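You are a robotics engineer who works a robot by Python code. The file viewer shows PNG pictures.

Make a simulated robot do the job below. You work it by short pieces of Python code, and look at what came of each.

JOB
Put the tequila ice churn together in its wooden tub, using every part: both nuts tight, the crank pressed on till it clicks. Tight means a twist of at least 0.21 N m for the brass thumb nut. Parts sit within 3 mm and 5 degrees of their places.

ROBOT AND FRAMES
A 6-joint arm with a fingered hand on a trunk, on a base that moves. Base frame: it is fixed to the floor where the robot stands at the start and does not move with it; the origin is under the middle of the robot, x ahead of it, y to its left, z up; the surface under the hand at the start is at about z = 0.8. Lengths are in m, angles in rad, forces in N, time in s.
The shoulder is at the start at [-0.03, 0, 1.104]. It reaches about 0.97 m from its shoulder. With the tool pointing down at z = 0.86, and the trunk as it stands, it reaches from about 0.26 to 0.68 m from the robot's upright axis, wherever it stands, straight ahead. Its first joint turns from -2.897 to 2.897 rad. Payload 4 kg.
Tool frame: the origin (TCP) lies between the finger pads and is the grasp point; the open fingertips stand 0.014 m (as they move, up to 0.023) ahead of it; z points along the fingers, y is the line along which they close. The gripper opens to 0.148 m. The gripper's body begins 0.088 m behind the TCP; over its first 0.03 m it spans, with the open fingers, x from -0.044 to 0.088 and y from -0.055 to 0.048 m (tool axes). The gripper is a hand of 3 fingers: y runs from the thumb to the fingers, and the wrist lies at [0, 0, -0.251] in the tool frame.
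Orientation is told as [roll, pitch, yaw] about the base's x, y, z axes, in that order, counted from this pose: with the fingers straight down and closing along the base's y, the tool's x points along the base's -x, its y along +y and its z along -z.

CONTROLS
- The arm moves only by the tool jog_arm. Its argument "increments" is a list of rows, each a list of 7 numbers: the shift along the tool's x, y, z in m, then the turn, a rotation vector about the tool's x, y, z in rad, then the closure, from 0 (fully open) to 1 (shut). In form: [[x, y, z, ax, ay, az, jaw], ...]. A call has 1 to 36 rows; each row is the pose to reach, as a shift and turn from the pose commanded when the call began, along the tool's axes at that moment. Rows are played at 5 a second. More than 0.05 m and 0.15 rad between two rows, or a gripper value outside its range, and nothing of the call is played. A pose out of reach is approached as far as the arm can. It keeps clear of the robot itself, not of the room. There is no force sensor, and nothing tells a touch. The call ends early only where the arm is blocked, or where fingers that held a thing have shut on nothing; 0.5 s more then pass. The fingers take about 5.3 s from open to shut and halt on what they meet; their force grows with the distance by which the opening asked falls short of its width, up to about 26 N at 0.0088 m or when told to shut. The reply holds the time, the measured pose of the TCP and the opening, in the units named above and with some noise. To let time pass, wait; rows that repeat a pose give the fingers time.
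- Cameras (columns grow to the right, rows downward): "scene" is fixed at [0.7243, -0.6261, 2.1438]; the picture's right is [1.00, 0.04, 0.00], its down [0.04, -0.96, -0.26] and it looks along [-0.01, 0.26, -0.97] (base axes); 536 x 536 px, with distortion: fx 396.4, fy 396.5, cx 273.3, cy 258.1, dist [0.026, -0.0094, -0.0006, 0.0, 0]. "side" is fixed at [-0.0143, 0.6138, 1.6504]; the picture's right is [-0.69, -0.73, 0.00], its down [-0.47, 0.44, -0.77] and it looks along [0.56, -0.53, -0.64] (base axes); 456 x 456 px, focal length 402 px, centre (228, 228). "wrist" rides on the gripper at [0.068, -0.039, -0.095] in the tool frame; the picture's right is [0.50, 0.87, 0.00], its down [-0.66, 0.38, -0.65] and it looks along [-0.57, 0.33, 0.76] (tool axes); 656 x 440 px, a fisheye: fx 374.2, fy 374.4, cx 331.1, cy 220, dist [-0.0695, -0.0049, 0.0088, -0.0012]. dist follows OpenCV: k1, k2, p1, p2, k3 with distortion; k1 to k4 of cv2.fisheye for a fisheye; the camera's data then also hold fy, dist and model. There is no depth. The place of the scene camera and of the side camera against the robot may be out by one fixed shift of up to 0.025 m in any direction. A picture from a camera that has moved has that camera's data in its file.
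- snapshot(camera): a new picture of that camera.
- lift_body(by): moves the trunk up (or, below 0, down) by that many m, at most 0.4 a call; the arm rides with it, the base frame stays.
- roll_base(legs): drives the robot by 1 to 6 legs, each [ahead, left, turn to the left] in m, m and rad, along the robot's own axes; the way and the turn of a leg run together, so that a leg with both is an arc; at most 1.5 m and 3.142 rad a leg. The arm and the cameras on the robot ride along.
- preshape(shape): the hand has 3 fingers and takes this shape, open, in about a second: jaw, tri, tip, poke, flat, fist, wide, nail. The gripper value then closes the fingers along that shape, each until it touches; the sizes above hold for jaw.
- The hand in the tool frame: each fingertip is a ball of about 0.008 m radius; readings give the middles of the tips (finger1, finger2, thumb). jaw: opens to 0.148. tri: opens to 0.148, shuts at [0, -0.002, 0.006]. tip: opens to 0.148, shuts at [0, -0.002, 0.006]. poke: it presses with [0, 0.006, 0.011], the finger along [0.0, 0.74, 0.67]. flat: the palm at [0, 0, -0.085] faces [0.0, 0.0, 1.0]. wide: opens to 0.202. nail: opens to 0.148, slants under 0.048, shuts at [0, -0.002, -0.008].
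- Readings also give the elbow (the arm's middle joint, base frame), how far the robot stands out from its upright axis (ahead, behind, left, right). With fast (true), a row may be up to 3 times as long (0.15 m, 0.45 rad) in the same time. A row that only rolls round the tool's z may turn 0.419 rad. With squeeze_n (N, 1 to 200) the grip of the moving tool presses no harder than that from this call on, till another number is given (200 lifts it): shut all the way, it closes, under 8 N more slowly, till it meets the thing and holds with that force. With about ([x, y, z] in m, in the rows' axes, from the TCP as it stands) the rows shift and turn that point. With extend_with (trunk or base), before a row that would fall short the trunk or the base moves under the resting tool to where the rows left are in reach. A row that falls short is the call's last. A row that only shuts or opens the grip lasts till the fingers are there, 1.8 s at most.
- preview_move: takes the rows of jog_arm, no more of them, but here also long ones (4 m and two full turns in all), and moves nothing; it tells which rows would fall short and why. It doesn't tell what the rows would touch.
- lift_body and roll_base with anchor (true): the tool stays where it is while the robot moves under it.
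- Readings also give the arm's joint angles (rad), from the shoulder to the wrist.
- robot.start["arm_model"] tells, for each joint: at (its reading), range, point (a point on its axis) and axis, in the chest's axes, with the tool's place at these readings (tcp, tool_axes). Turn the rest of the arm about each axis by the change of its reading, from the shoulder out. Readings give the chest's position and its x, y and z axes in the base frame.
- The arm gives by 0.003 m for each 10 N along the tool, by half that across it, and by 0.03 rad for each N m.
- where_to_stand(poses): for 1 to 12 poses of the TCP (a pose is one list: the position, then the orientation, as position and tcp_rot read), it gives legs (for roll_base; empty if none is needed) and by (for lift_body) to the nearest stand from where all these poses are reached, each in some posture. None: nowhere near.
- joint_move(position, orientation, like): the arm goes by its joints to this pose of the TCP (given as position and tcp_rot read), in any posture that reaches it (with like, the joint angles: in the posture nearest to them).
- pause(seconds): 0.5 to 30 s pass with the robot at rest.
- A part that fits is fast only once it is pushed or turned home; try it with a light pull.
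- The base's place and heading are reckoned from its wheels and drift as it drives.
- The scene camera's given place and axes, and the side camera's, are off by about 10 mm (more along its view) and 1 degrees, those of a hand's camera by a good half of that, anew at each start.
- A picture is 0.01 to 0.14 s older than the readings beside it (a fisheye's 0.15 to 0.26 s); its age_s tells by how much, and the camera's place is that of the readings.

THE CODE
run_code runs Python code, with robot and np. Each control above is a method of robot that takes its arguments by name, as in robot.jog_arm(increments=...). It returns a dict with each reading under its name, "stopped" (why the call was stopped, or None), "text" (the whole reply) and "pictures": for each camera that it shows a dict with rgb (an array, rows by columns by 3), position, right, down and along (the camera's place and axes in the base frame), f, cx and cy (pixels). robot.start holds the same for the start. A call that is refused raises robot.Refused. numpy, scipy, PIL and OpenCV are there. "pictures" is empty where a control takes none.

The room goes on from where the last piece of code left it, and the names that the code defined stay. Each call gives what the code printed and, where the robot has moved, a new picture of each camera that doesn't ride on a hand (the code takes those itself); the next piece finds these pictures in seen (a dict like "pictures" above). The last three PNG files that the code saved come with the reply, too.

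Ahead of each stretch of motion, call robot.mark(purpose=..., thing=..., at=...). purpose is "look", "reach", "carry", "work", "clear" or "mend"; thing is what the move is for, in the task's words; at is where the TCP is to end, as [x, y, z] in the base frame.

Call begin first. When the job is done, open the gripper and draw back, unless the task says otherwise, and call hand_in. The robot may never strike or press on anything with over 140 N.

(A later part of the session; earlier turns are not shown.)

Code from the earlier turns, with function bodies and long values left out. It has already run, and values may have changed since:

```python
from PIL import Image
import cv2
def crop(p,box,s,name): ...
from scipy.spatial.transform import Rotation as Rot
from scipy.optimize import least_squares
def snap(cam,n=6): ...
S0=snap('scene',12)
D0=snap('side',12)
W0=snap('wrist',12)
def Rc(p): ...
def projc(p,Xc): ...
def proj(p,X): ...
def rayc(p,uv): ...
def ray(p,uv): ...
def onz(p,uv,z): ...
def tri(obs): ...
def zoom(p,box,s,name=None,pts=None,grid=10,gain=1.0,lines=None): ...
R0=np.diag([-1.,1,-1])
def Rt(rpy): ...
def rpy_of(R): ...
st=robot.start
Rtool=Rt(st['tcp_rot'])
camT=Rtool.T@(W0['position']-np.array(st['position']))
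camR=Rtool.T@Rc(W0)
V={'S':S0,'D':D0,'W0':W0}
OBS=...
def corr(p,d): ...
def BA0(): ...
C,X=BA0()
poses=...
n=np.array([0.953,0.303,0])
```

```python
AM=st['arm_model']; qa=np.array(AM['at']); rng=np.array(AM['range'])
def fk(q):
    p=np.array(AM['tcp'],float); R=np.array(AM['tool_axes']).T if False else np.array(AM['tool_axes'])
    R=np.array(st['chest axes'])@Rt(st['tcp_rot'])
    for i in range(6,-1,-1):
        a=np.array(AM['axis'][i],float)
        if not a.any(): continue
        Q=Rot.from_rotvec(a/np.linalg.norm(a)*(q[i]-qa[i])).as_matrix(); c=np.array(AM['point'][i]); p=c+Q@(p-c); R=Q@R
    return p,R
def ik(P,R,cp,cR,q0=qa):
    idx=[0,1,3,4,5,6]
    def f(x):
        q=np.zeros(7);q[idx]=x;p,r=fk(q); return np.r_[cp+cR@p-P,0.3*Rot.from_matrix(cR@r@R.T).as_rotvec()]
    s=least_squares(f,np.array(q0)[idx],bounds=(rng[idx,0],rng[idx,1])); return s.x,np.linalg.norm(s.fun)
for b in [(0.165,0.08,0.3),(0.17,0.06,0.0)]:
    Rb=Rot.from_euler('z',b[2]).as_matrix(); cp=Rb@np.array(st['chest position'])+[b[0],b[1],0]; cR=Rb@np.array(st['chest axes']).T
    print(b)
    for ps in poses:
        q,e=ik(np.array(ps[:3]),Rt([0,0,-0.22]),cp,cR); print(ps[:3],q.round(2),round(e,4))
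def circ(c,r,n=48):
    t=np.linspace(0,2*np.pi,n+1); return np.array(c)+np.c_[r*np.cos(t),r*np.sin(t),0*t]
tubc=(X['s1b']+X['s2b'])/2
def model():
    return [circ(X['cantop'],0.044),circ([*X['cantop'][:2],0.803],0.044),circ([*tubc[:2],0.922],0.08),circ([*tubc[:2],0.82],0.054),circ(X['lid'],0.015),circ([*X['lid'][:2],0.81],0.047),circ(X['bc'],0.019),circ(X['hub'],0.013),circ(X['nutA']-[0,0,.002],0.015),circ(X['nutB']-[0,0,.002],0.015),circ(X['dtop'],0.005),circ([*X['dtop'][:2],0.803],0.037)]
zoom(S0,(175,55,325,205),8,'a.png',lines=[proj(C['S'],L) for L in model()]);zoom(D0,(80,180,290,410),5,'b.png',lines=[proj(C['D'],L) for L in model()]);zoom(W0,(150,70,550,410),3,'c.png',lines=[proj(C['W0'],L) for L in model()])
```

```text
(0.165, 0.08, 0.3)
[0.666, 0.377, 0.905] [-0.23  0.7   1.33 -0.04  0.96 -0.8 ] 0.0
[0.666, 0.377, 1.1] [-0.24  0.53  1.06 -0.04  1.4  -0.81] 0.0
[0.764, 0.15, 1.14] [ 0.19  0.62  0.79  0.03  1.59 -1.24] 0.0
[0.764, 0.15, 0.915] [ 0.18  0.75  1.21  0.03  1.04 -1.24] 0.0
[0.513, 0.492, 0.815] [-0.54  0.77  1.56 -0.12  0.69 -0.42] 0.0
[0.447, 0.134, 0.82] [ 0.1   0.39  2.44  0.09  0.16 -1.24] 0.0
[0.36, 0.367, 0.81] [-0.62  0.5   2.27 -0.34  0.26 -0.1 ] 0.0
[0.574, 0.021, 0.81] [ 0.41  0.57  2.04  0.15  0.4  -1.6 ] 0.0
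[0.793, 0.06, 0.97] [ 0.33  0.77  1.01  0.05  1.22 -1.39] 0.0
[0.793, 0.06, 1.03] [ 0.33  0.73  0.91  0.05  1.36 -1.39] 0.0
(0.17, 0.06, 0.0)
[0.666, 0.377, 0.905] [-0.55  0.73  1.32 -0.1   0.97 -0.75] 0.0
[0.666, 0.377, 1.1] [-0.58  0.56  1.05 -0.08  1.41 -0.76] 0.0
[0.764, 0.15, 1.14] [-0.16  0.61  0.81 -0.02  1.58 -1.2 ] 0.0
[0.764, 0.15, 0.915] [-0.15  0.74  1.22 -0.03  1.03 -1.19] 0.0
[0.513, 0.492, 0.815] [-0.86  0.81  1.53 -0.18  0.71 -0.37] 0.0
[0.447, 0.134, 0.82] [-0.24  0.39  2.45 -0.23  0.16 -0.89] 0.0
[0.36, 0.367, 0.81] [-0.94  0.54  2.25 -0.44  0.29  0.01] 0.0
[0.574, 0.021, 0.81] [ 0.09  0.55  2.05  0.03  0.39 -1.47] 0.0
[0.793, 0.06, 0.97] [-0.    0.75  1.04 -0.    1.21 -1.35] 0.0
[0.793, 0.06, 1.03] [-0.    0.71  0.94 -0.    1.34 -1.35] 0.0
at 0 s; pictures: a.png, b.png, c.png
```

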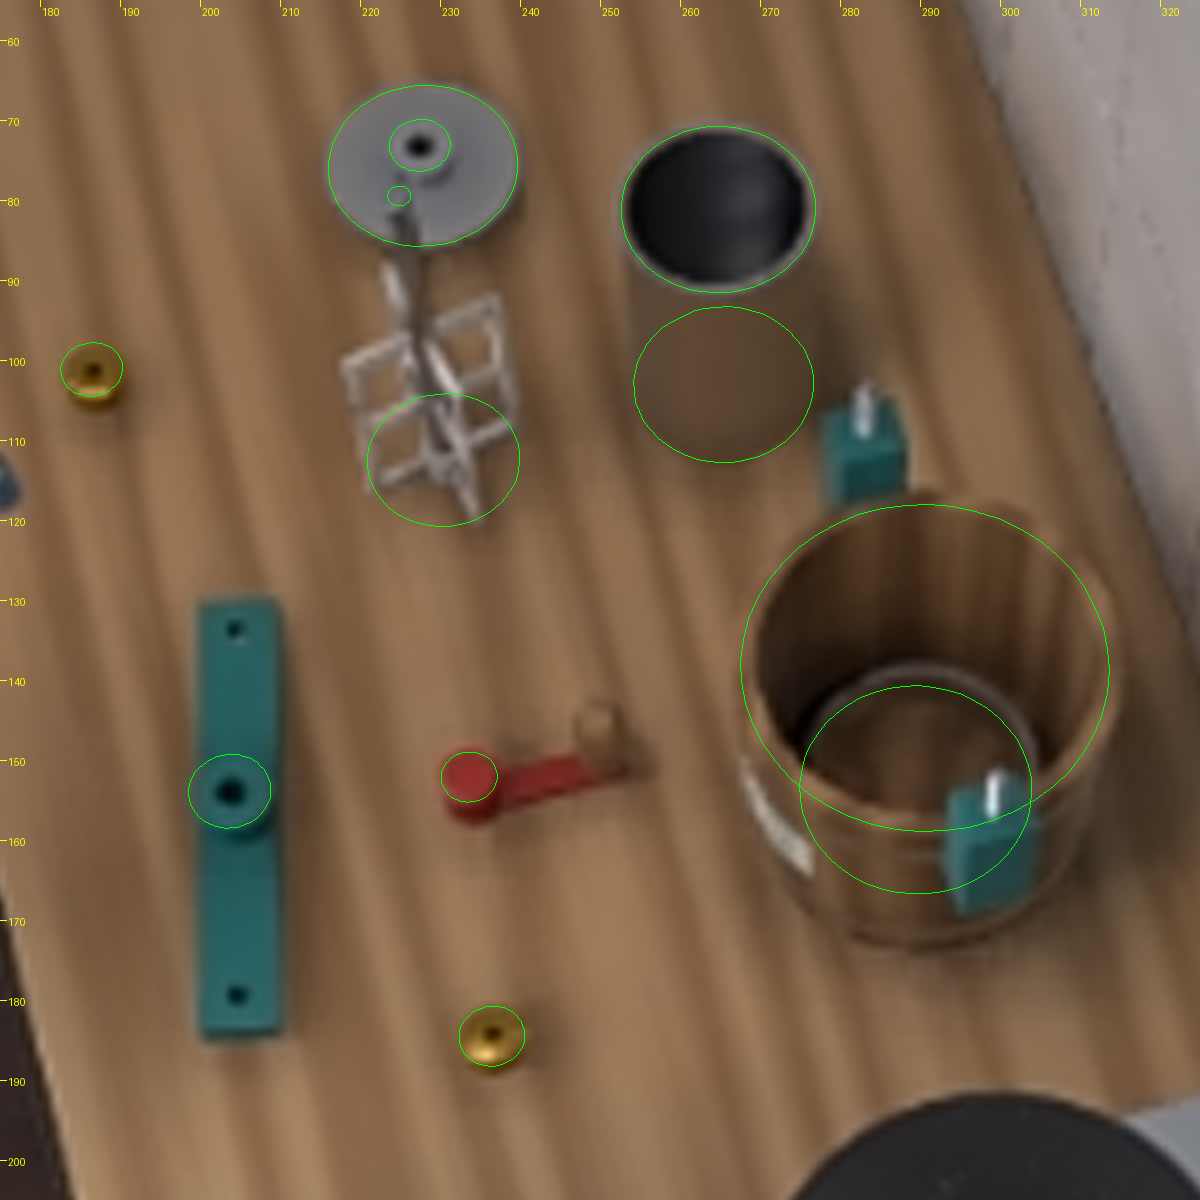

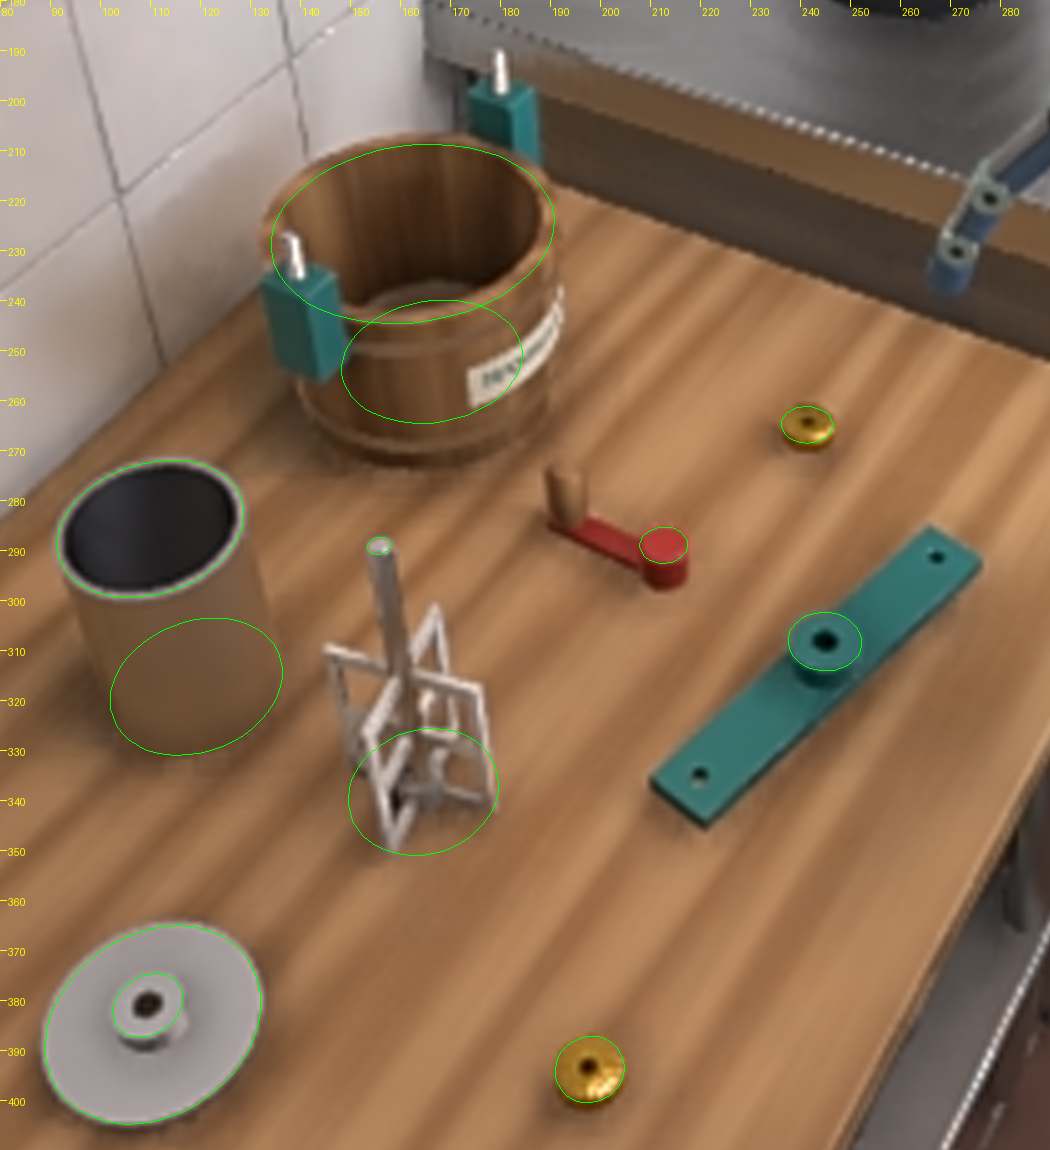

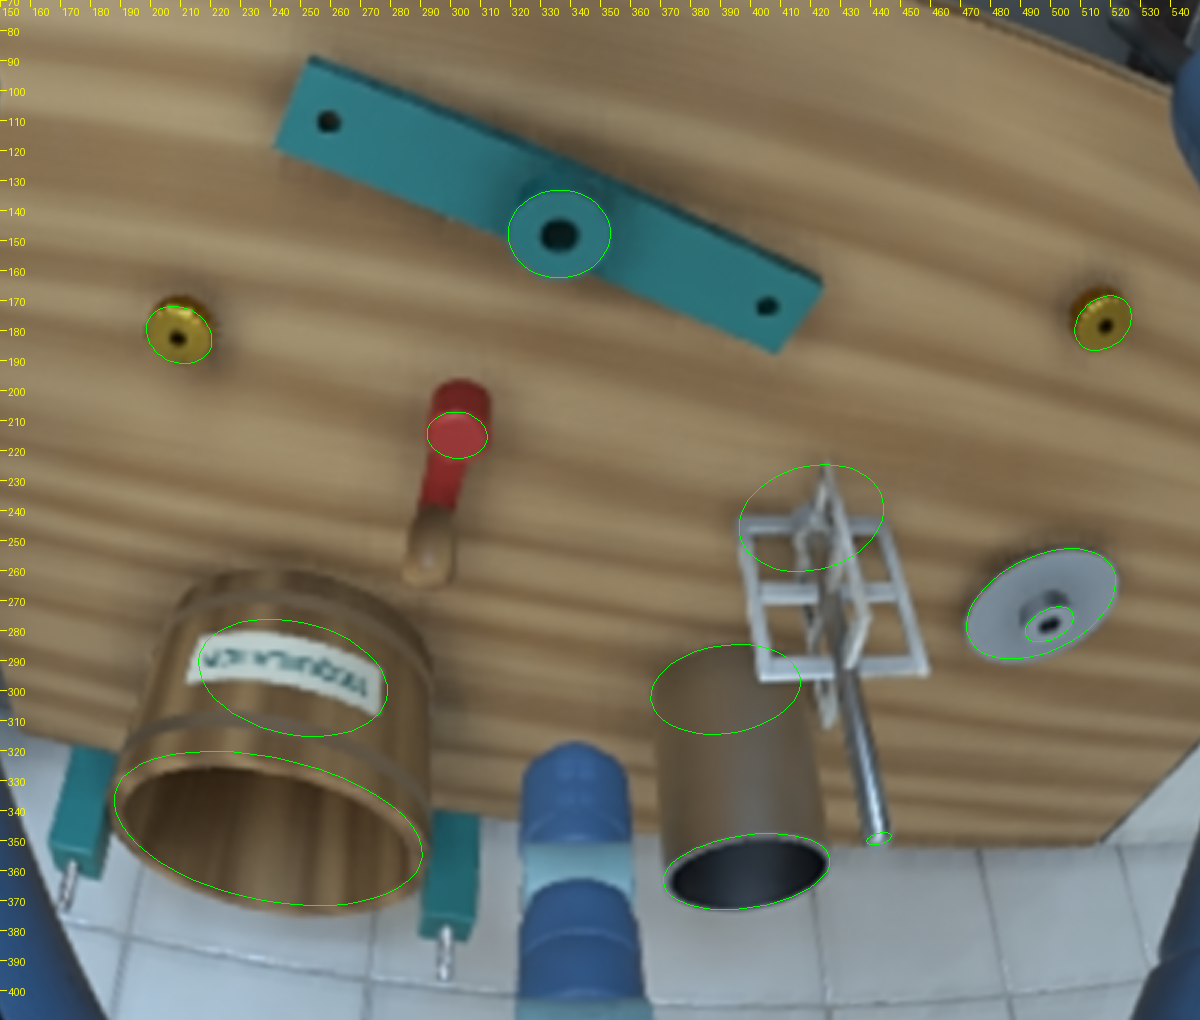

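```python
robot.mark(purpose="reach",thing="churn can",at=[0.666,0.377,0.915])
r=robot.roll_base(legs=[[0.174,0.056,0.3]])
print(r['text'])
W1=snap('wrist',8); S1=snap('scene',3); D1=snap('side',3)
Rtool=Rt(r['tcp_rot']); print(Rtool.T@(W1['position']-np.array(r['position'])),Rtool.T@Rc(W1))
r1={k:v for k,v in r.items() if k!='pictures'}
zoom(W1,(0,0,656,440),2,'c.png',grid=20,pts=proj(W1,np.array(list(X.values()))))
```

```text
clock: 1.9
position: [0.4697, 0.2408, 1.098]
tcp_rot: [0.0, 0.0, 0.289]
grip_width: 0.148
shape: jaw
fingertips: [[0.0715, 0.041, 0.0057], [-0.0706, 0.0403, 0.0059], [-0.0006, -0.0821, 0.0059]]
joint angles: [-0.197, -0.112, 0.0, 2.023, -0.033, 1.082, -1.36]
elbow: [0.1826, 0.0883, 1.4747]
trunk travel left (down, up): [-0.255, 0.062]
robot x, y, heading: [0.1634, 0.0809, 0.292]
stands out: [0.422, 0.29, 0.348, 0.26]
chest position: [0.1058, 0.0652, 1.11]
chest axes: [[0.9476, 0.2816, -0.1507], [-0.2849, 0.9586, -0.0001], [0.1445, 0.043, 0.9886]]
[ 0.0698 -0.039  -0.0933] [[ 0.4995 -0.6567 -0.565 ]
 [ 0.8663  0.3787  0.3258]
 [ 0.     -0.6522  0.758 ]]
at 2 s; pictures: scene, side, c.png
```

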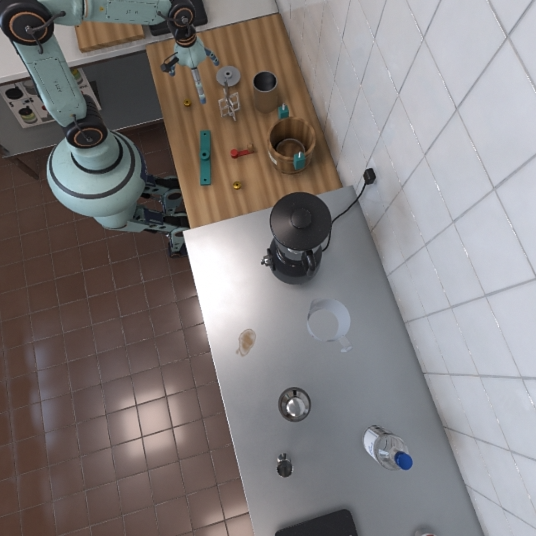

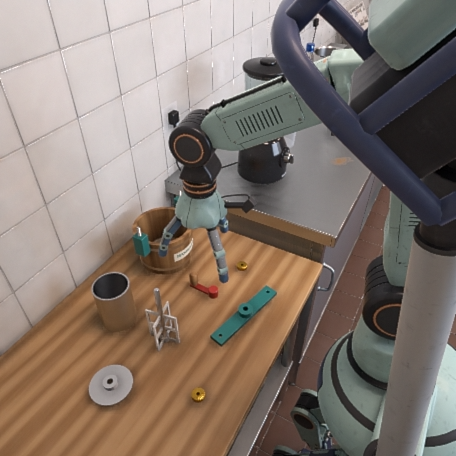

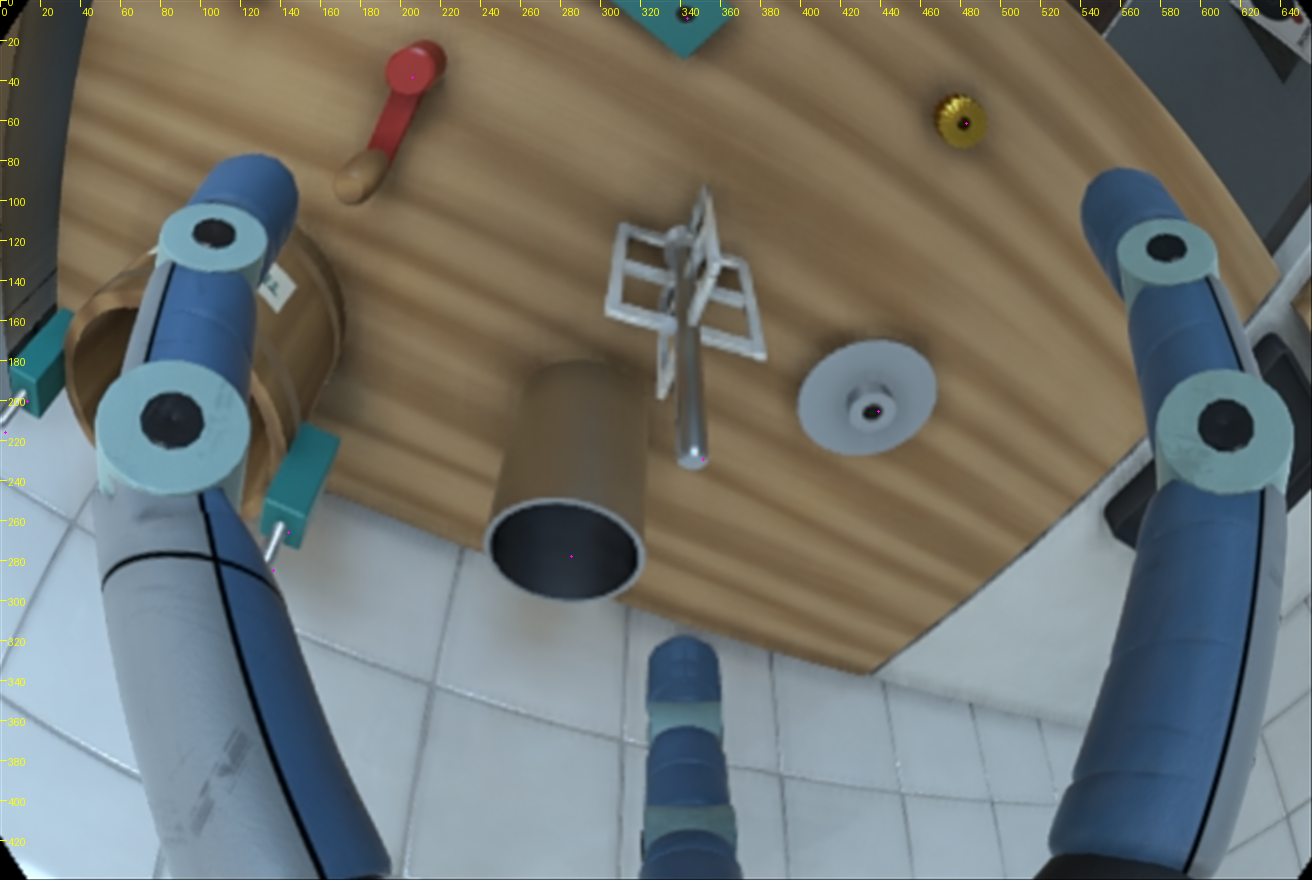

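```python
def toolcam(T=np.array([0.068,-0.039,-0.095]),R=camR):
    q=dict(W0); q['position']=np.array(T); q['right'],q['down'],q['along']=np.array(R).T; return q
def ballsil(cam,c,r,n=40):
    v=np.array(c)-cam['position'];L=np.linalg.norm(v);v/=L;a=np.cross(v,[0.3,0.5,1]);a/=np.linalg.norm(a);b=np.cross(v,a);t=np.linspace(0,2*np.pi,n+1)
    s=r/L; return cam['position']+L*(np.sqrt(1-s*s)*v+s*(np.outer(np.cos(t),a)+np.outer(np.sin(t),b)))
tc=toolcam()
zoom(W1,(0,0,656,440),2,'c.png',grid=20,lines=[proj(tc,ballsil(tc,f,0.008)) for f in r1['fingertips']],pts=proj(tc,[[0,0,0]]))
tc2=toolcam([0.0695,-0.039,-0.093])
zoom(W1,(0,0,656,440),2,'b.png',grid=20,lines=[proj(tc2,ballsil(tc2,f,0.008)) for f in r1['fingertips']],pts=proj(tc2,[[0,0,0]]))
zoom(W1,(150,0,510,310),3.5,'a.png')
print(r1['position'],r1['tcp_rot'],r1['joint angles'])
```

```text
[0.4697, 0.2408, 1.098] [0.0, 0.0, 0.289] [-0.197, -0.112, 0.0, 2.023, -0.033, 1.082, -1.36]
at 2 s; pictures: c.png, b.png, a.png
```

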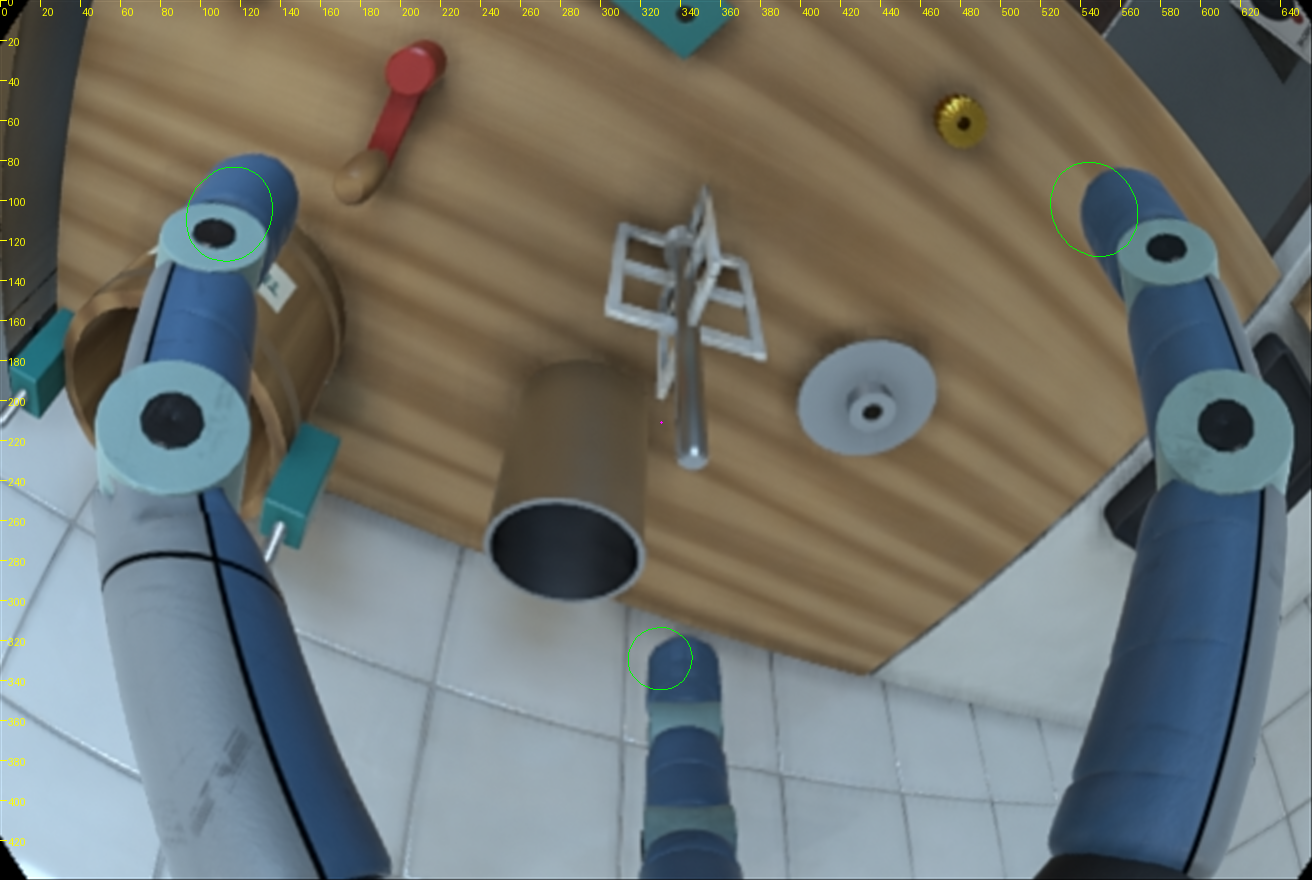

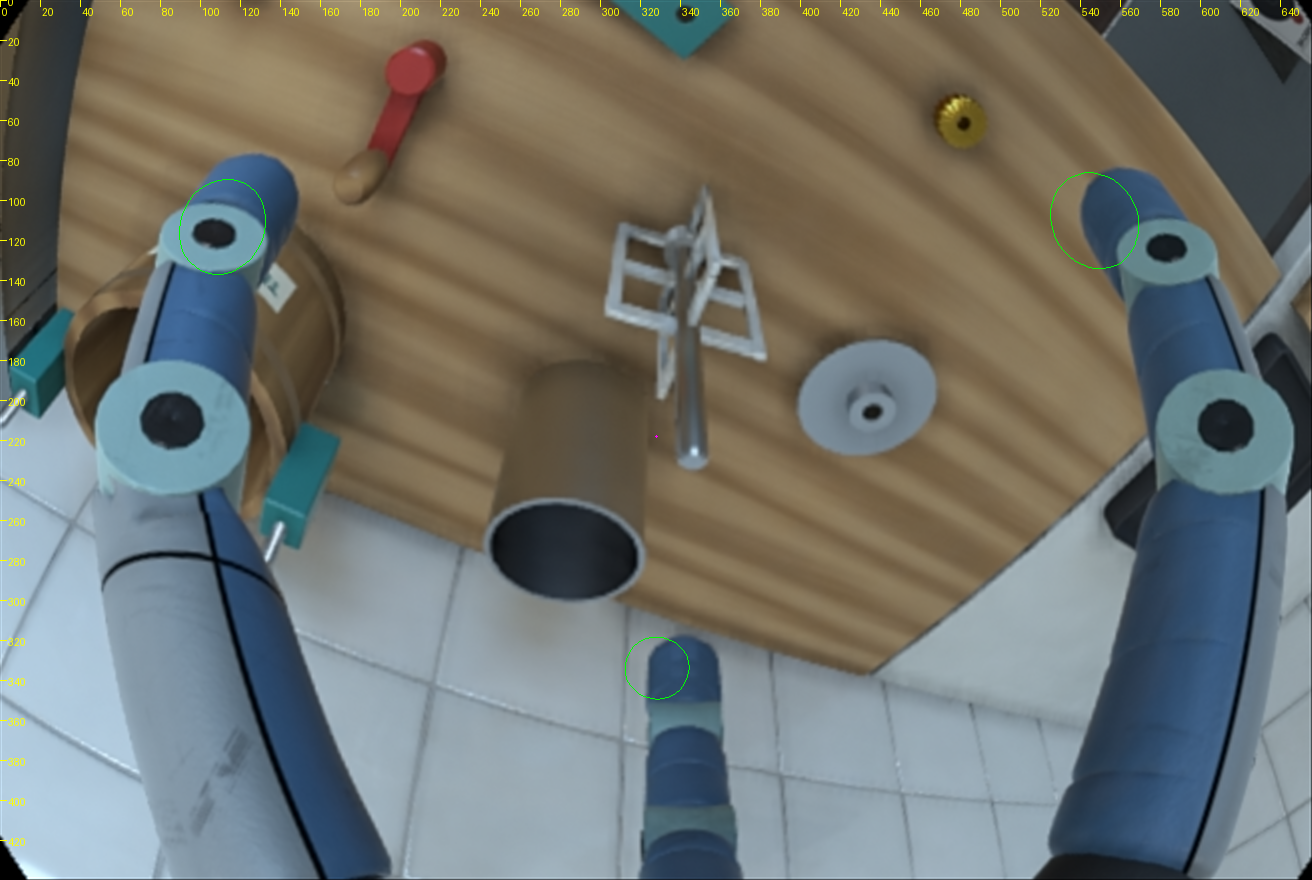

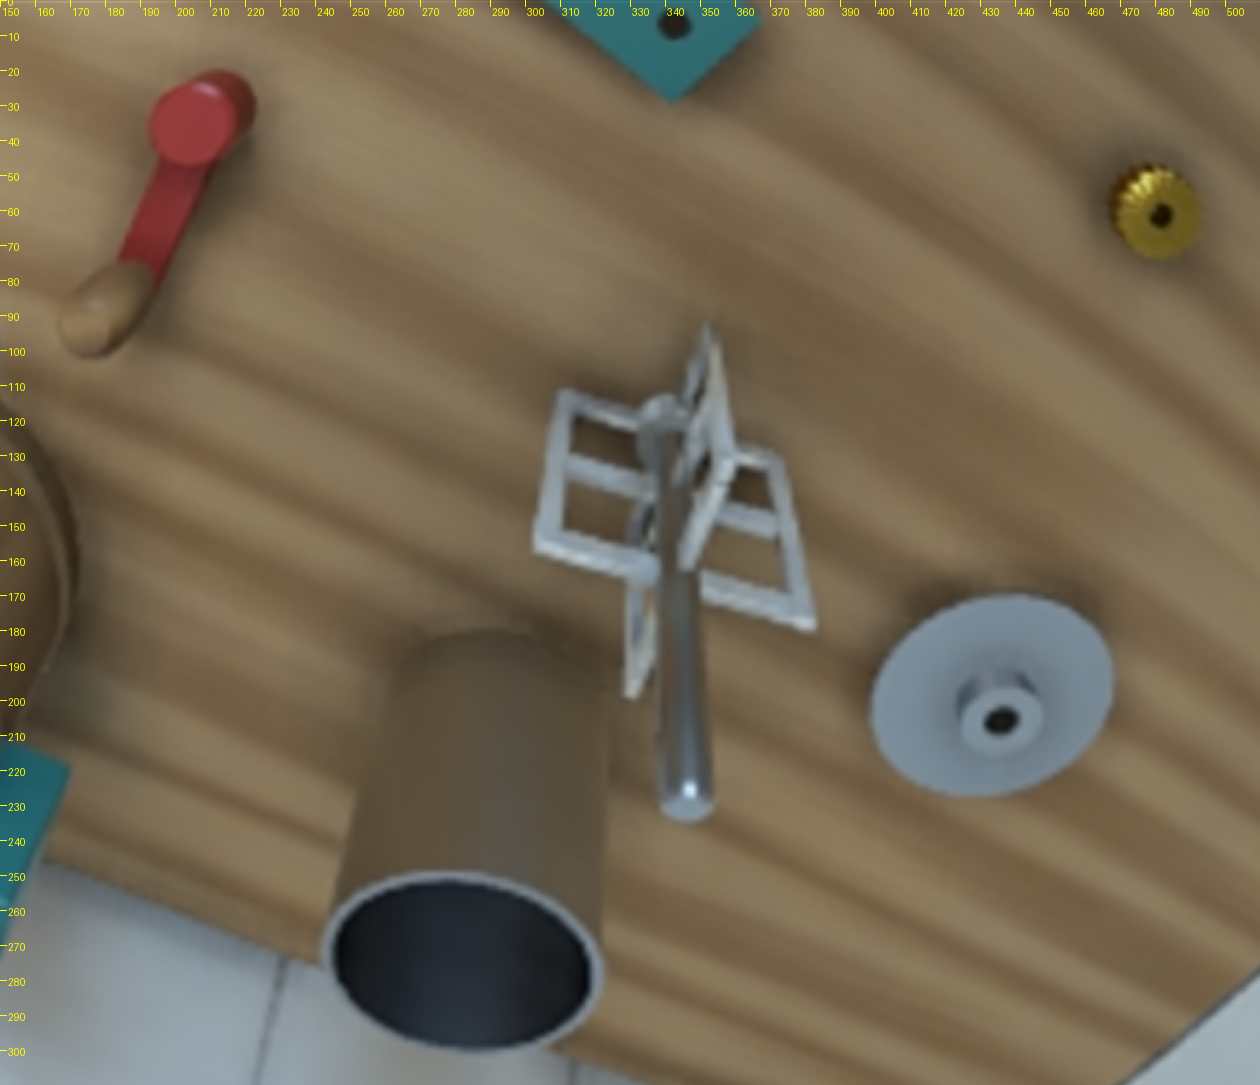

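```python
from scipy.interpolate import PchipInterpolator
from scipy.ndimage import gaussian_filter1d, map_coordinates
cmd={'p':np.array(r1['position'],float),'rpy':np.array([0,0,0.289]),'j':0.0}
LOG=[]
def jaw(w): return float(np.clip(1-w/0.148,0,1))
def mkrows(traj):
    R=Rt(cmd['rpy']); rows=[]
    for t in traj:
        d=R.T@(t[:3]-cmd['p']); rv=Rot.from_matrix(R.T@Rt(t[3:6])).as_rotvec()
        want=-(t[5]-cmd['rpy'][2])
        if abs(want)>3.0 and np.sign(rv[2])!=np.sign(want):
            a=np.linalg.norm(rv); rv=rv/a*(a-2*np.pi)
        rows.append([*map(float,d),*map(float,rv),float(np.clip(t[6],0,1))])
    return rows
def play(traj,quiet=False,**kw):
    global last
    traj=np.array(traj,float); r=robot.jog_arm(increments=mkrows(traj),**kw)
    last={k:v for k,v in r.items() if k!='pictures'}
    cmd['p']=traj[-1,:3].copy(); cmd['rpy']=traj[-1,3:6].copy(); cmd['j']=float(traj[-1,6])
    LOG.append((dict(cmd),last))
    if r['stopped']: print('STOPPED',r['text']); raise RuntimeError('stopped')
    if not quiet: print('t',r['clock'],'pos',r['position'],'rot',r['tcp_rot'],'err mm',((np.array(r['position'])-cmd['p'])*1e3).round(1),'w',r['grip_width'],'tips',r['fingertips'],'q',r['joint angles'],'chest',r['chest position'])
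    return r
def cur(): return np.r_[cmd['p'],cmd['rpy'],cmd['j']]
def wp(p=None,yaw=None,j=None,rp=None,base=None):
    t=(cur() if base is None else base).copy()
    if p is not None: t[:3]=p
    if yaw is not None: t[5]=yaw
    if rp is not None: t[3:5]=rp
    if j is not None: t[6]=j
    return t
def path(wps,v=0.04,w=0.13,rnd=0.015,nmin=2):
    W=np.array([cur()]+list(wps))
    seg=np.maximum.reduce([np.linalg.norm(np.diff(W[:,:3],axis=0),axis=1)/v,np.linalg.norm(np.diff(W[:,3:6],axis=0),axis=1)/w,np.abs(np.diff(W[:,6]))/0.05])+1e-6
    s=np.r_[0,np.cumsum(seg)]; ss=np.linspace(0,s[-1],600)
    D=np.stack([np.interp(ss,s,W[:,i]) for i in range(7)],1)
    if len(W)>2:
        sg=rnd/v/s[-1]*600; E=np.r_[2*D[0]-D[:0:-1],D,2*D[-1]-D[-2::-1]]; D=gaussian_filter1d(E,sg,axis=0)[599:1199]
    n=max(nmin,int(np.ceil(s[-1]+2))); ramp=min(2.0,n/2)
    tt=np.linspace(0,n,1000); vel=np.minimum(1,np.minimum(tt,n-tt)/ramp); u=np.cumsum(vel); u/=u[-1]
    ui=np.interp(np.arange(1,n+1),tt,u)*s[-1]
    T=np.stack([np.interp(ui,ss,D[:,i]) for i in range(7)],1); T[-1]=W[-1]; return T
def go(*wps,v=0.04,w=0.13,rnd=0.015,nmin=2,**kw): return play(path(wps,v,w,rnd,nmin),**kw)
VW={'W0':W0,'W1':W1}; W0['rd']={k:v for k,v in st.items() if k!='pictures'}; W1['rd']=r1; W1['cmd']=cur()
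def look(name,n=8):
    p=snap('wrist',n); p['rd']=last; p['cmd']=cur(); VW[name]=p
    Rr=Rt(last['tcp_rot']); Rcm=Rt(cmd['rpy'])
    print(name,'cam in read tool',Rr.T@(p['position']-last['position']),Rot.from_matrix(Rr.T@Rc(p)@camR.T).as_rotvec(),'| in cmd tool',Rcm.T@(p['position']-cmd['p']),Rot.from_matrix(Rcm.T@Rc(p)@camR.T).as_rotvec())
    return p
robot.mark(purpose="reach",thing="churn can",at=[0.667,0.374,0.915])
go(wp([0.667,0.374,0.985],0.2,jaw(0.122)) if False else wp([0.645,0.359,1.06],0.2,jaw(0.125)),wp([0.667,0.374,0.985],0.2,jaw(0.122)))
W2=look('W2')
zoom(W2,(0,0,656,440),2,'c.png',grid=20,pts=proj(W2,np.array(list(X.values()))))
```

```text
t 4.4 pos [0.6673, 0.3755, 0.985] rot [0.002, -0.002, 0.198] err mm [0.3 1.5 0. ] w 0.1209 tips [[0.0593, 0.0348, 0.0061], [-0.0603, 0.035, 0.0068], [-0.0001, -0.0688, 0.0067]] q [-0.236, 0.607, 0.0, 1.265, -0.037, 1.122, -1.232] chest [0.1058, 0.0652, 1.11]
W2 cam in read tool [ 0.0689 -0.0399 -0.0936] [-0.0009  0.0016 -0.0014] | in cmd tool [ 0.0685 -0.0386 -0.0934] [-0.0029 -0.0004  0.0006]
at 4 s; pictures: scene, side, c.png
```

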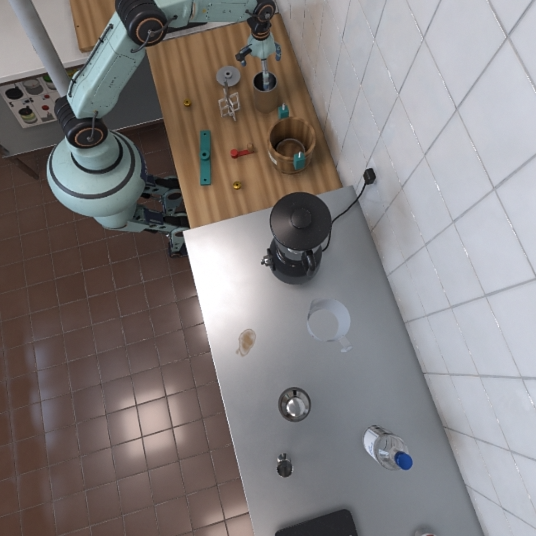

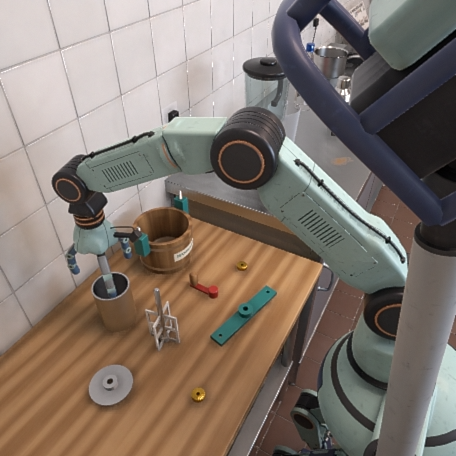

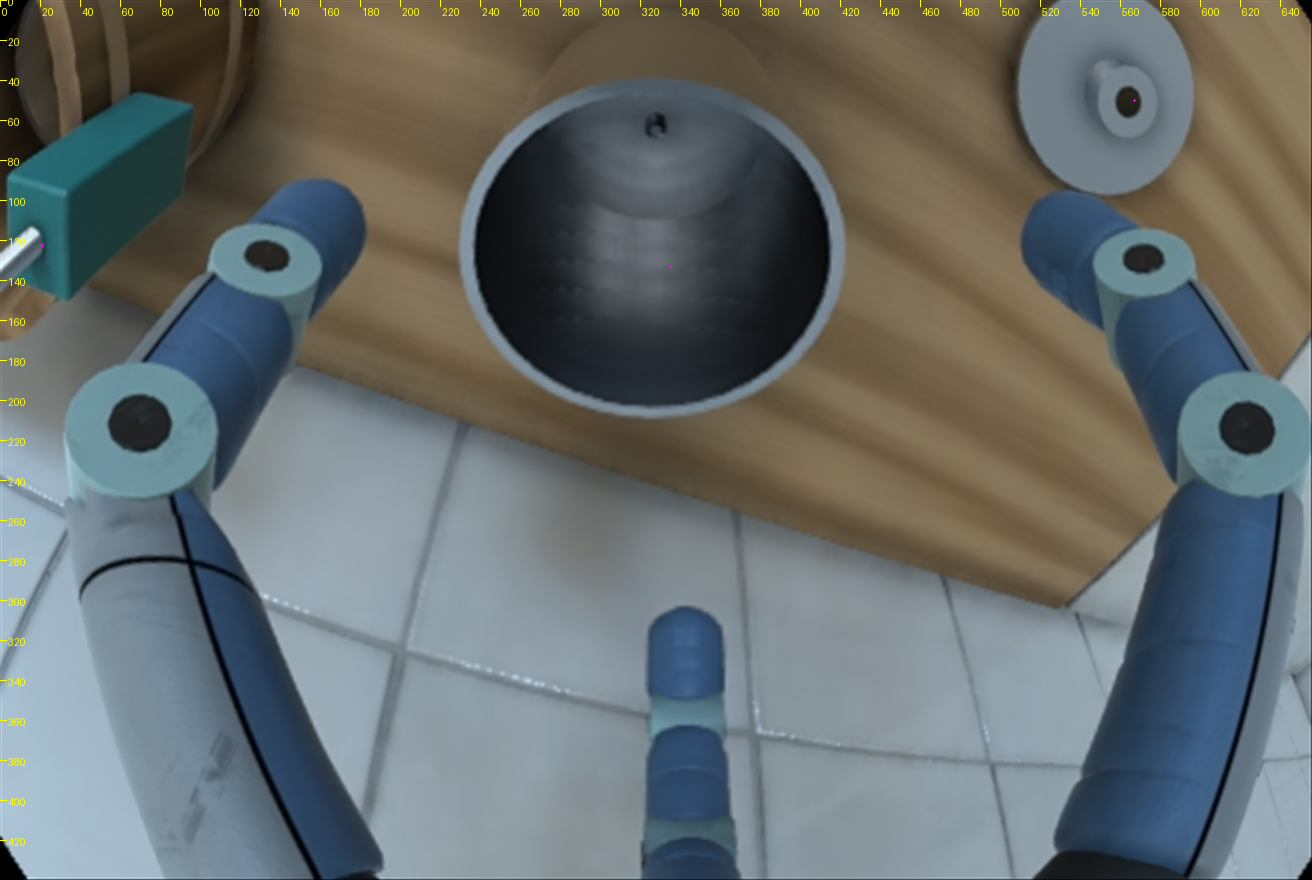

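```python
def edges(p,curve,half=4,sel=None,chan=None,sign=0,minc=3):
    # curve: Nx2 polyline; returns subpixel edge points along normals
    img=np.asarray(p['rgb'],float); curve=np.array(curve); tg=np.gradient(curve,axis=0); tg/=np.linalg.norm(tg,axis=1)[:,None]+1e-9
    nr=np.c_[tg[:,1],-tg[:,0]]; c=curve.mean(0)
    if np.mean(np.sum(nr*(curve-c),1))<0: nr=-nr
    ts=np.arange(-half,half+.01,0.1); out=[]
    for i,(q,n) in enumerate(zip(curve,nr)):
        if sel is not None and not sel(q,n): continue
        P_=q+ts[:,None]*n
        if P_.min()<1 or P_[:,0].max()>img.shape[1]-2 or P_[:,1].max()>img.shape[0]-2: continue
        v=np.stack([map_coordinates(img[...,k],[P_[:,1],P_[:,0]],order=1) for k in range(3)],1)
        g=gaussian_filter1d(v,7,axis=0,order=1,mode='nearest')*10
        m=np.linalg.norm(g,axis=1) if chan is None else (g@np.array(chan,float))*sign if sign else np.abs(g@np.array(chan,float))
        k=m.argmax()
        if 3<k<len(ts)-4 and m[k]>minc: out.append(P_[k])
    return np.array(out)
def ell(cx,cy,a,b,ang=0,n=60):
    t=np.linspace(0,2*np.pi,n,endpoint=False); c,s=np.cos(np.radians(ang)),np.sin(np.radians(ang))
    return np.c_[cx+a*np.cos(t)*c-b*np.sin(t)*s,cy+a*np.cos(t)*s+b*np.sin(t)*c]
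def refine_ell(p,e,half=4,it=2,**kw):
    cv=ell(*e)
    for i in range(it):
        E=edges(p,cv,half,**kw); (cx,cy),(a,b),an=cv2.fitEllipse(E.astype('float32')); cv=ell(cx,cy,a/2,b/2,an); half=min(half,2)
    return E,(cx,cy,a/2,b/2,an)
def dirsel(deg,spread): 
    d=np.array([np.cos(np.radians(deg)),np.sin(np.radians(deg))]); return lambda q,n: n@d>np.cos(np.radians(spread))
TIPS=[]
for v,f,e,dg in [('W1',2,(127,100,22,23),-55),('W1',0,(562,106,22,23),-125),('W1',1,(342,335,17,17),-90),('W2',2,(160,113,23,24),-50),('W2',0,(534,119,23,24),-130),('W2',1,(343,321,18,18),-90)]:
    TIPS.append((v,f,edges(VW[v],ell(*e),4,dirsel(dg,65))))
Eo2,e=refine_ell(W2,(326,124,96,85),4);print(e)
Ei2,e=refine_ell(W2,(326,124.5,89,79),3,chan=(1,1,1),sign=1);print(e)
Ei1,e=refine_ell(W1,(282.5,275,37.5,24,8),2.5,chan=(1,1,1),sign=1);print(e)
Ei0,e=refine_ell(W0,(399,360.7,26,11.5,-8),2,chan=(1,1,1),sign=1);print(e)
EiS,e=refine_ell(S0,(264.5,80.9,11,9.6),1.5,chan=(1,1,1),sign=1);print(e)
EiD,e=refine_ell(D0,(110.2,285.6,18,12.3,-17),2,chan=(1,1,1),sign=1);print(e)
def hole(p,e,half=2.5): 
    E,e=refine_ell(p,e,half,chan=(1,1,1),sign=1); print('hole',np.round(e,2)); return e[:2]
OBS['lid']['W1']=hole(W1,(436,205.7,5,4,-15)); OBS['lid']['W2']=hole(W2,(564,51,6.3,8)); OBS['nutB']['W1']=hole(W1,(481.8,61.7,3.3,3.4),2); OBS['bh2']['W1']=hole(W1,(342.6,7,4.8,4.5),1.5)
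E,e=refine_ell(W1,(205,35.6,12.5,11.5,-30),2);print(e); OBS['hub']['W1']=e[:2]
OBS['dtop']['W1']=(346.3,229.8); OBS['dtop']['W0']=(442.6,348.8); OBS['dtop'].pop('S')
zoom(W2,(0,0,656,440),2,'a.png',grid=20,pts=np.vstack([Eo2,Ei2]+[t[2] for t in TIPS if t[0]=='W2']))
zoom(W1,(0,0,656,440),2,'b.png',grid=20,pts=np.vstack([Ei1]+[t[2] for t in TIPS if t[0]=='W1']))
im=Image.new('RGB',(1300,760));im.paste(zoom(W2,(0,35,110,160),6),(0,0));im.paste(zoom(W1,(110,200,180,290),6),(660,0));im.paste(zoom(W1,(0,145,40,225),5.5),(1080,0));im.save('c.png')
```

```text
(325.8858337402344, 123.66073608398438, 84.92011260986328, 96.51178741455078, 90.90740203857422)
(325.8806457519531, 125.01490020751953, 78.20502471923828, 89.14727783203125, 90.81439208984375)
(281.7628479003906, 275.6875, 23.849966049194336, 37.189002990722656, 97.68236541748047)
(399.2696838378906, 361.44549560546875, 11.164166450500488, 26.16189193725586, 81.47185516357422)
(264.3835754394531, 80.88323211669922, 9.466619491577148, 11.270520210266113, 87.85343933105469)
(109.83415985107422, 285.6235046386719, 11.974807739257812, 17.709901809692383, 71.9488296508789)
hole [436.04 205.9    3.7    4.91  72.95]
hole [563.9   50.77   6.32   7.8  178.25]
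hole [481.78  61.63   2.97   3.49  34.71]
hole [342.56   6.99   4.14   4.72 106.07]
(204.6037139892578, 35.05266189575195, 11.371853828430176, 12.581500053405762, 59.42321014404297)
at 4 s; pictures: a.png, b.png, c.png
```

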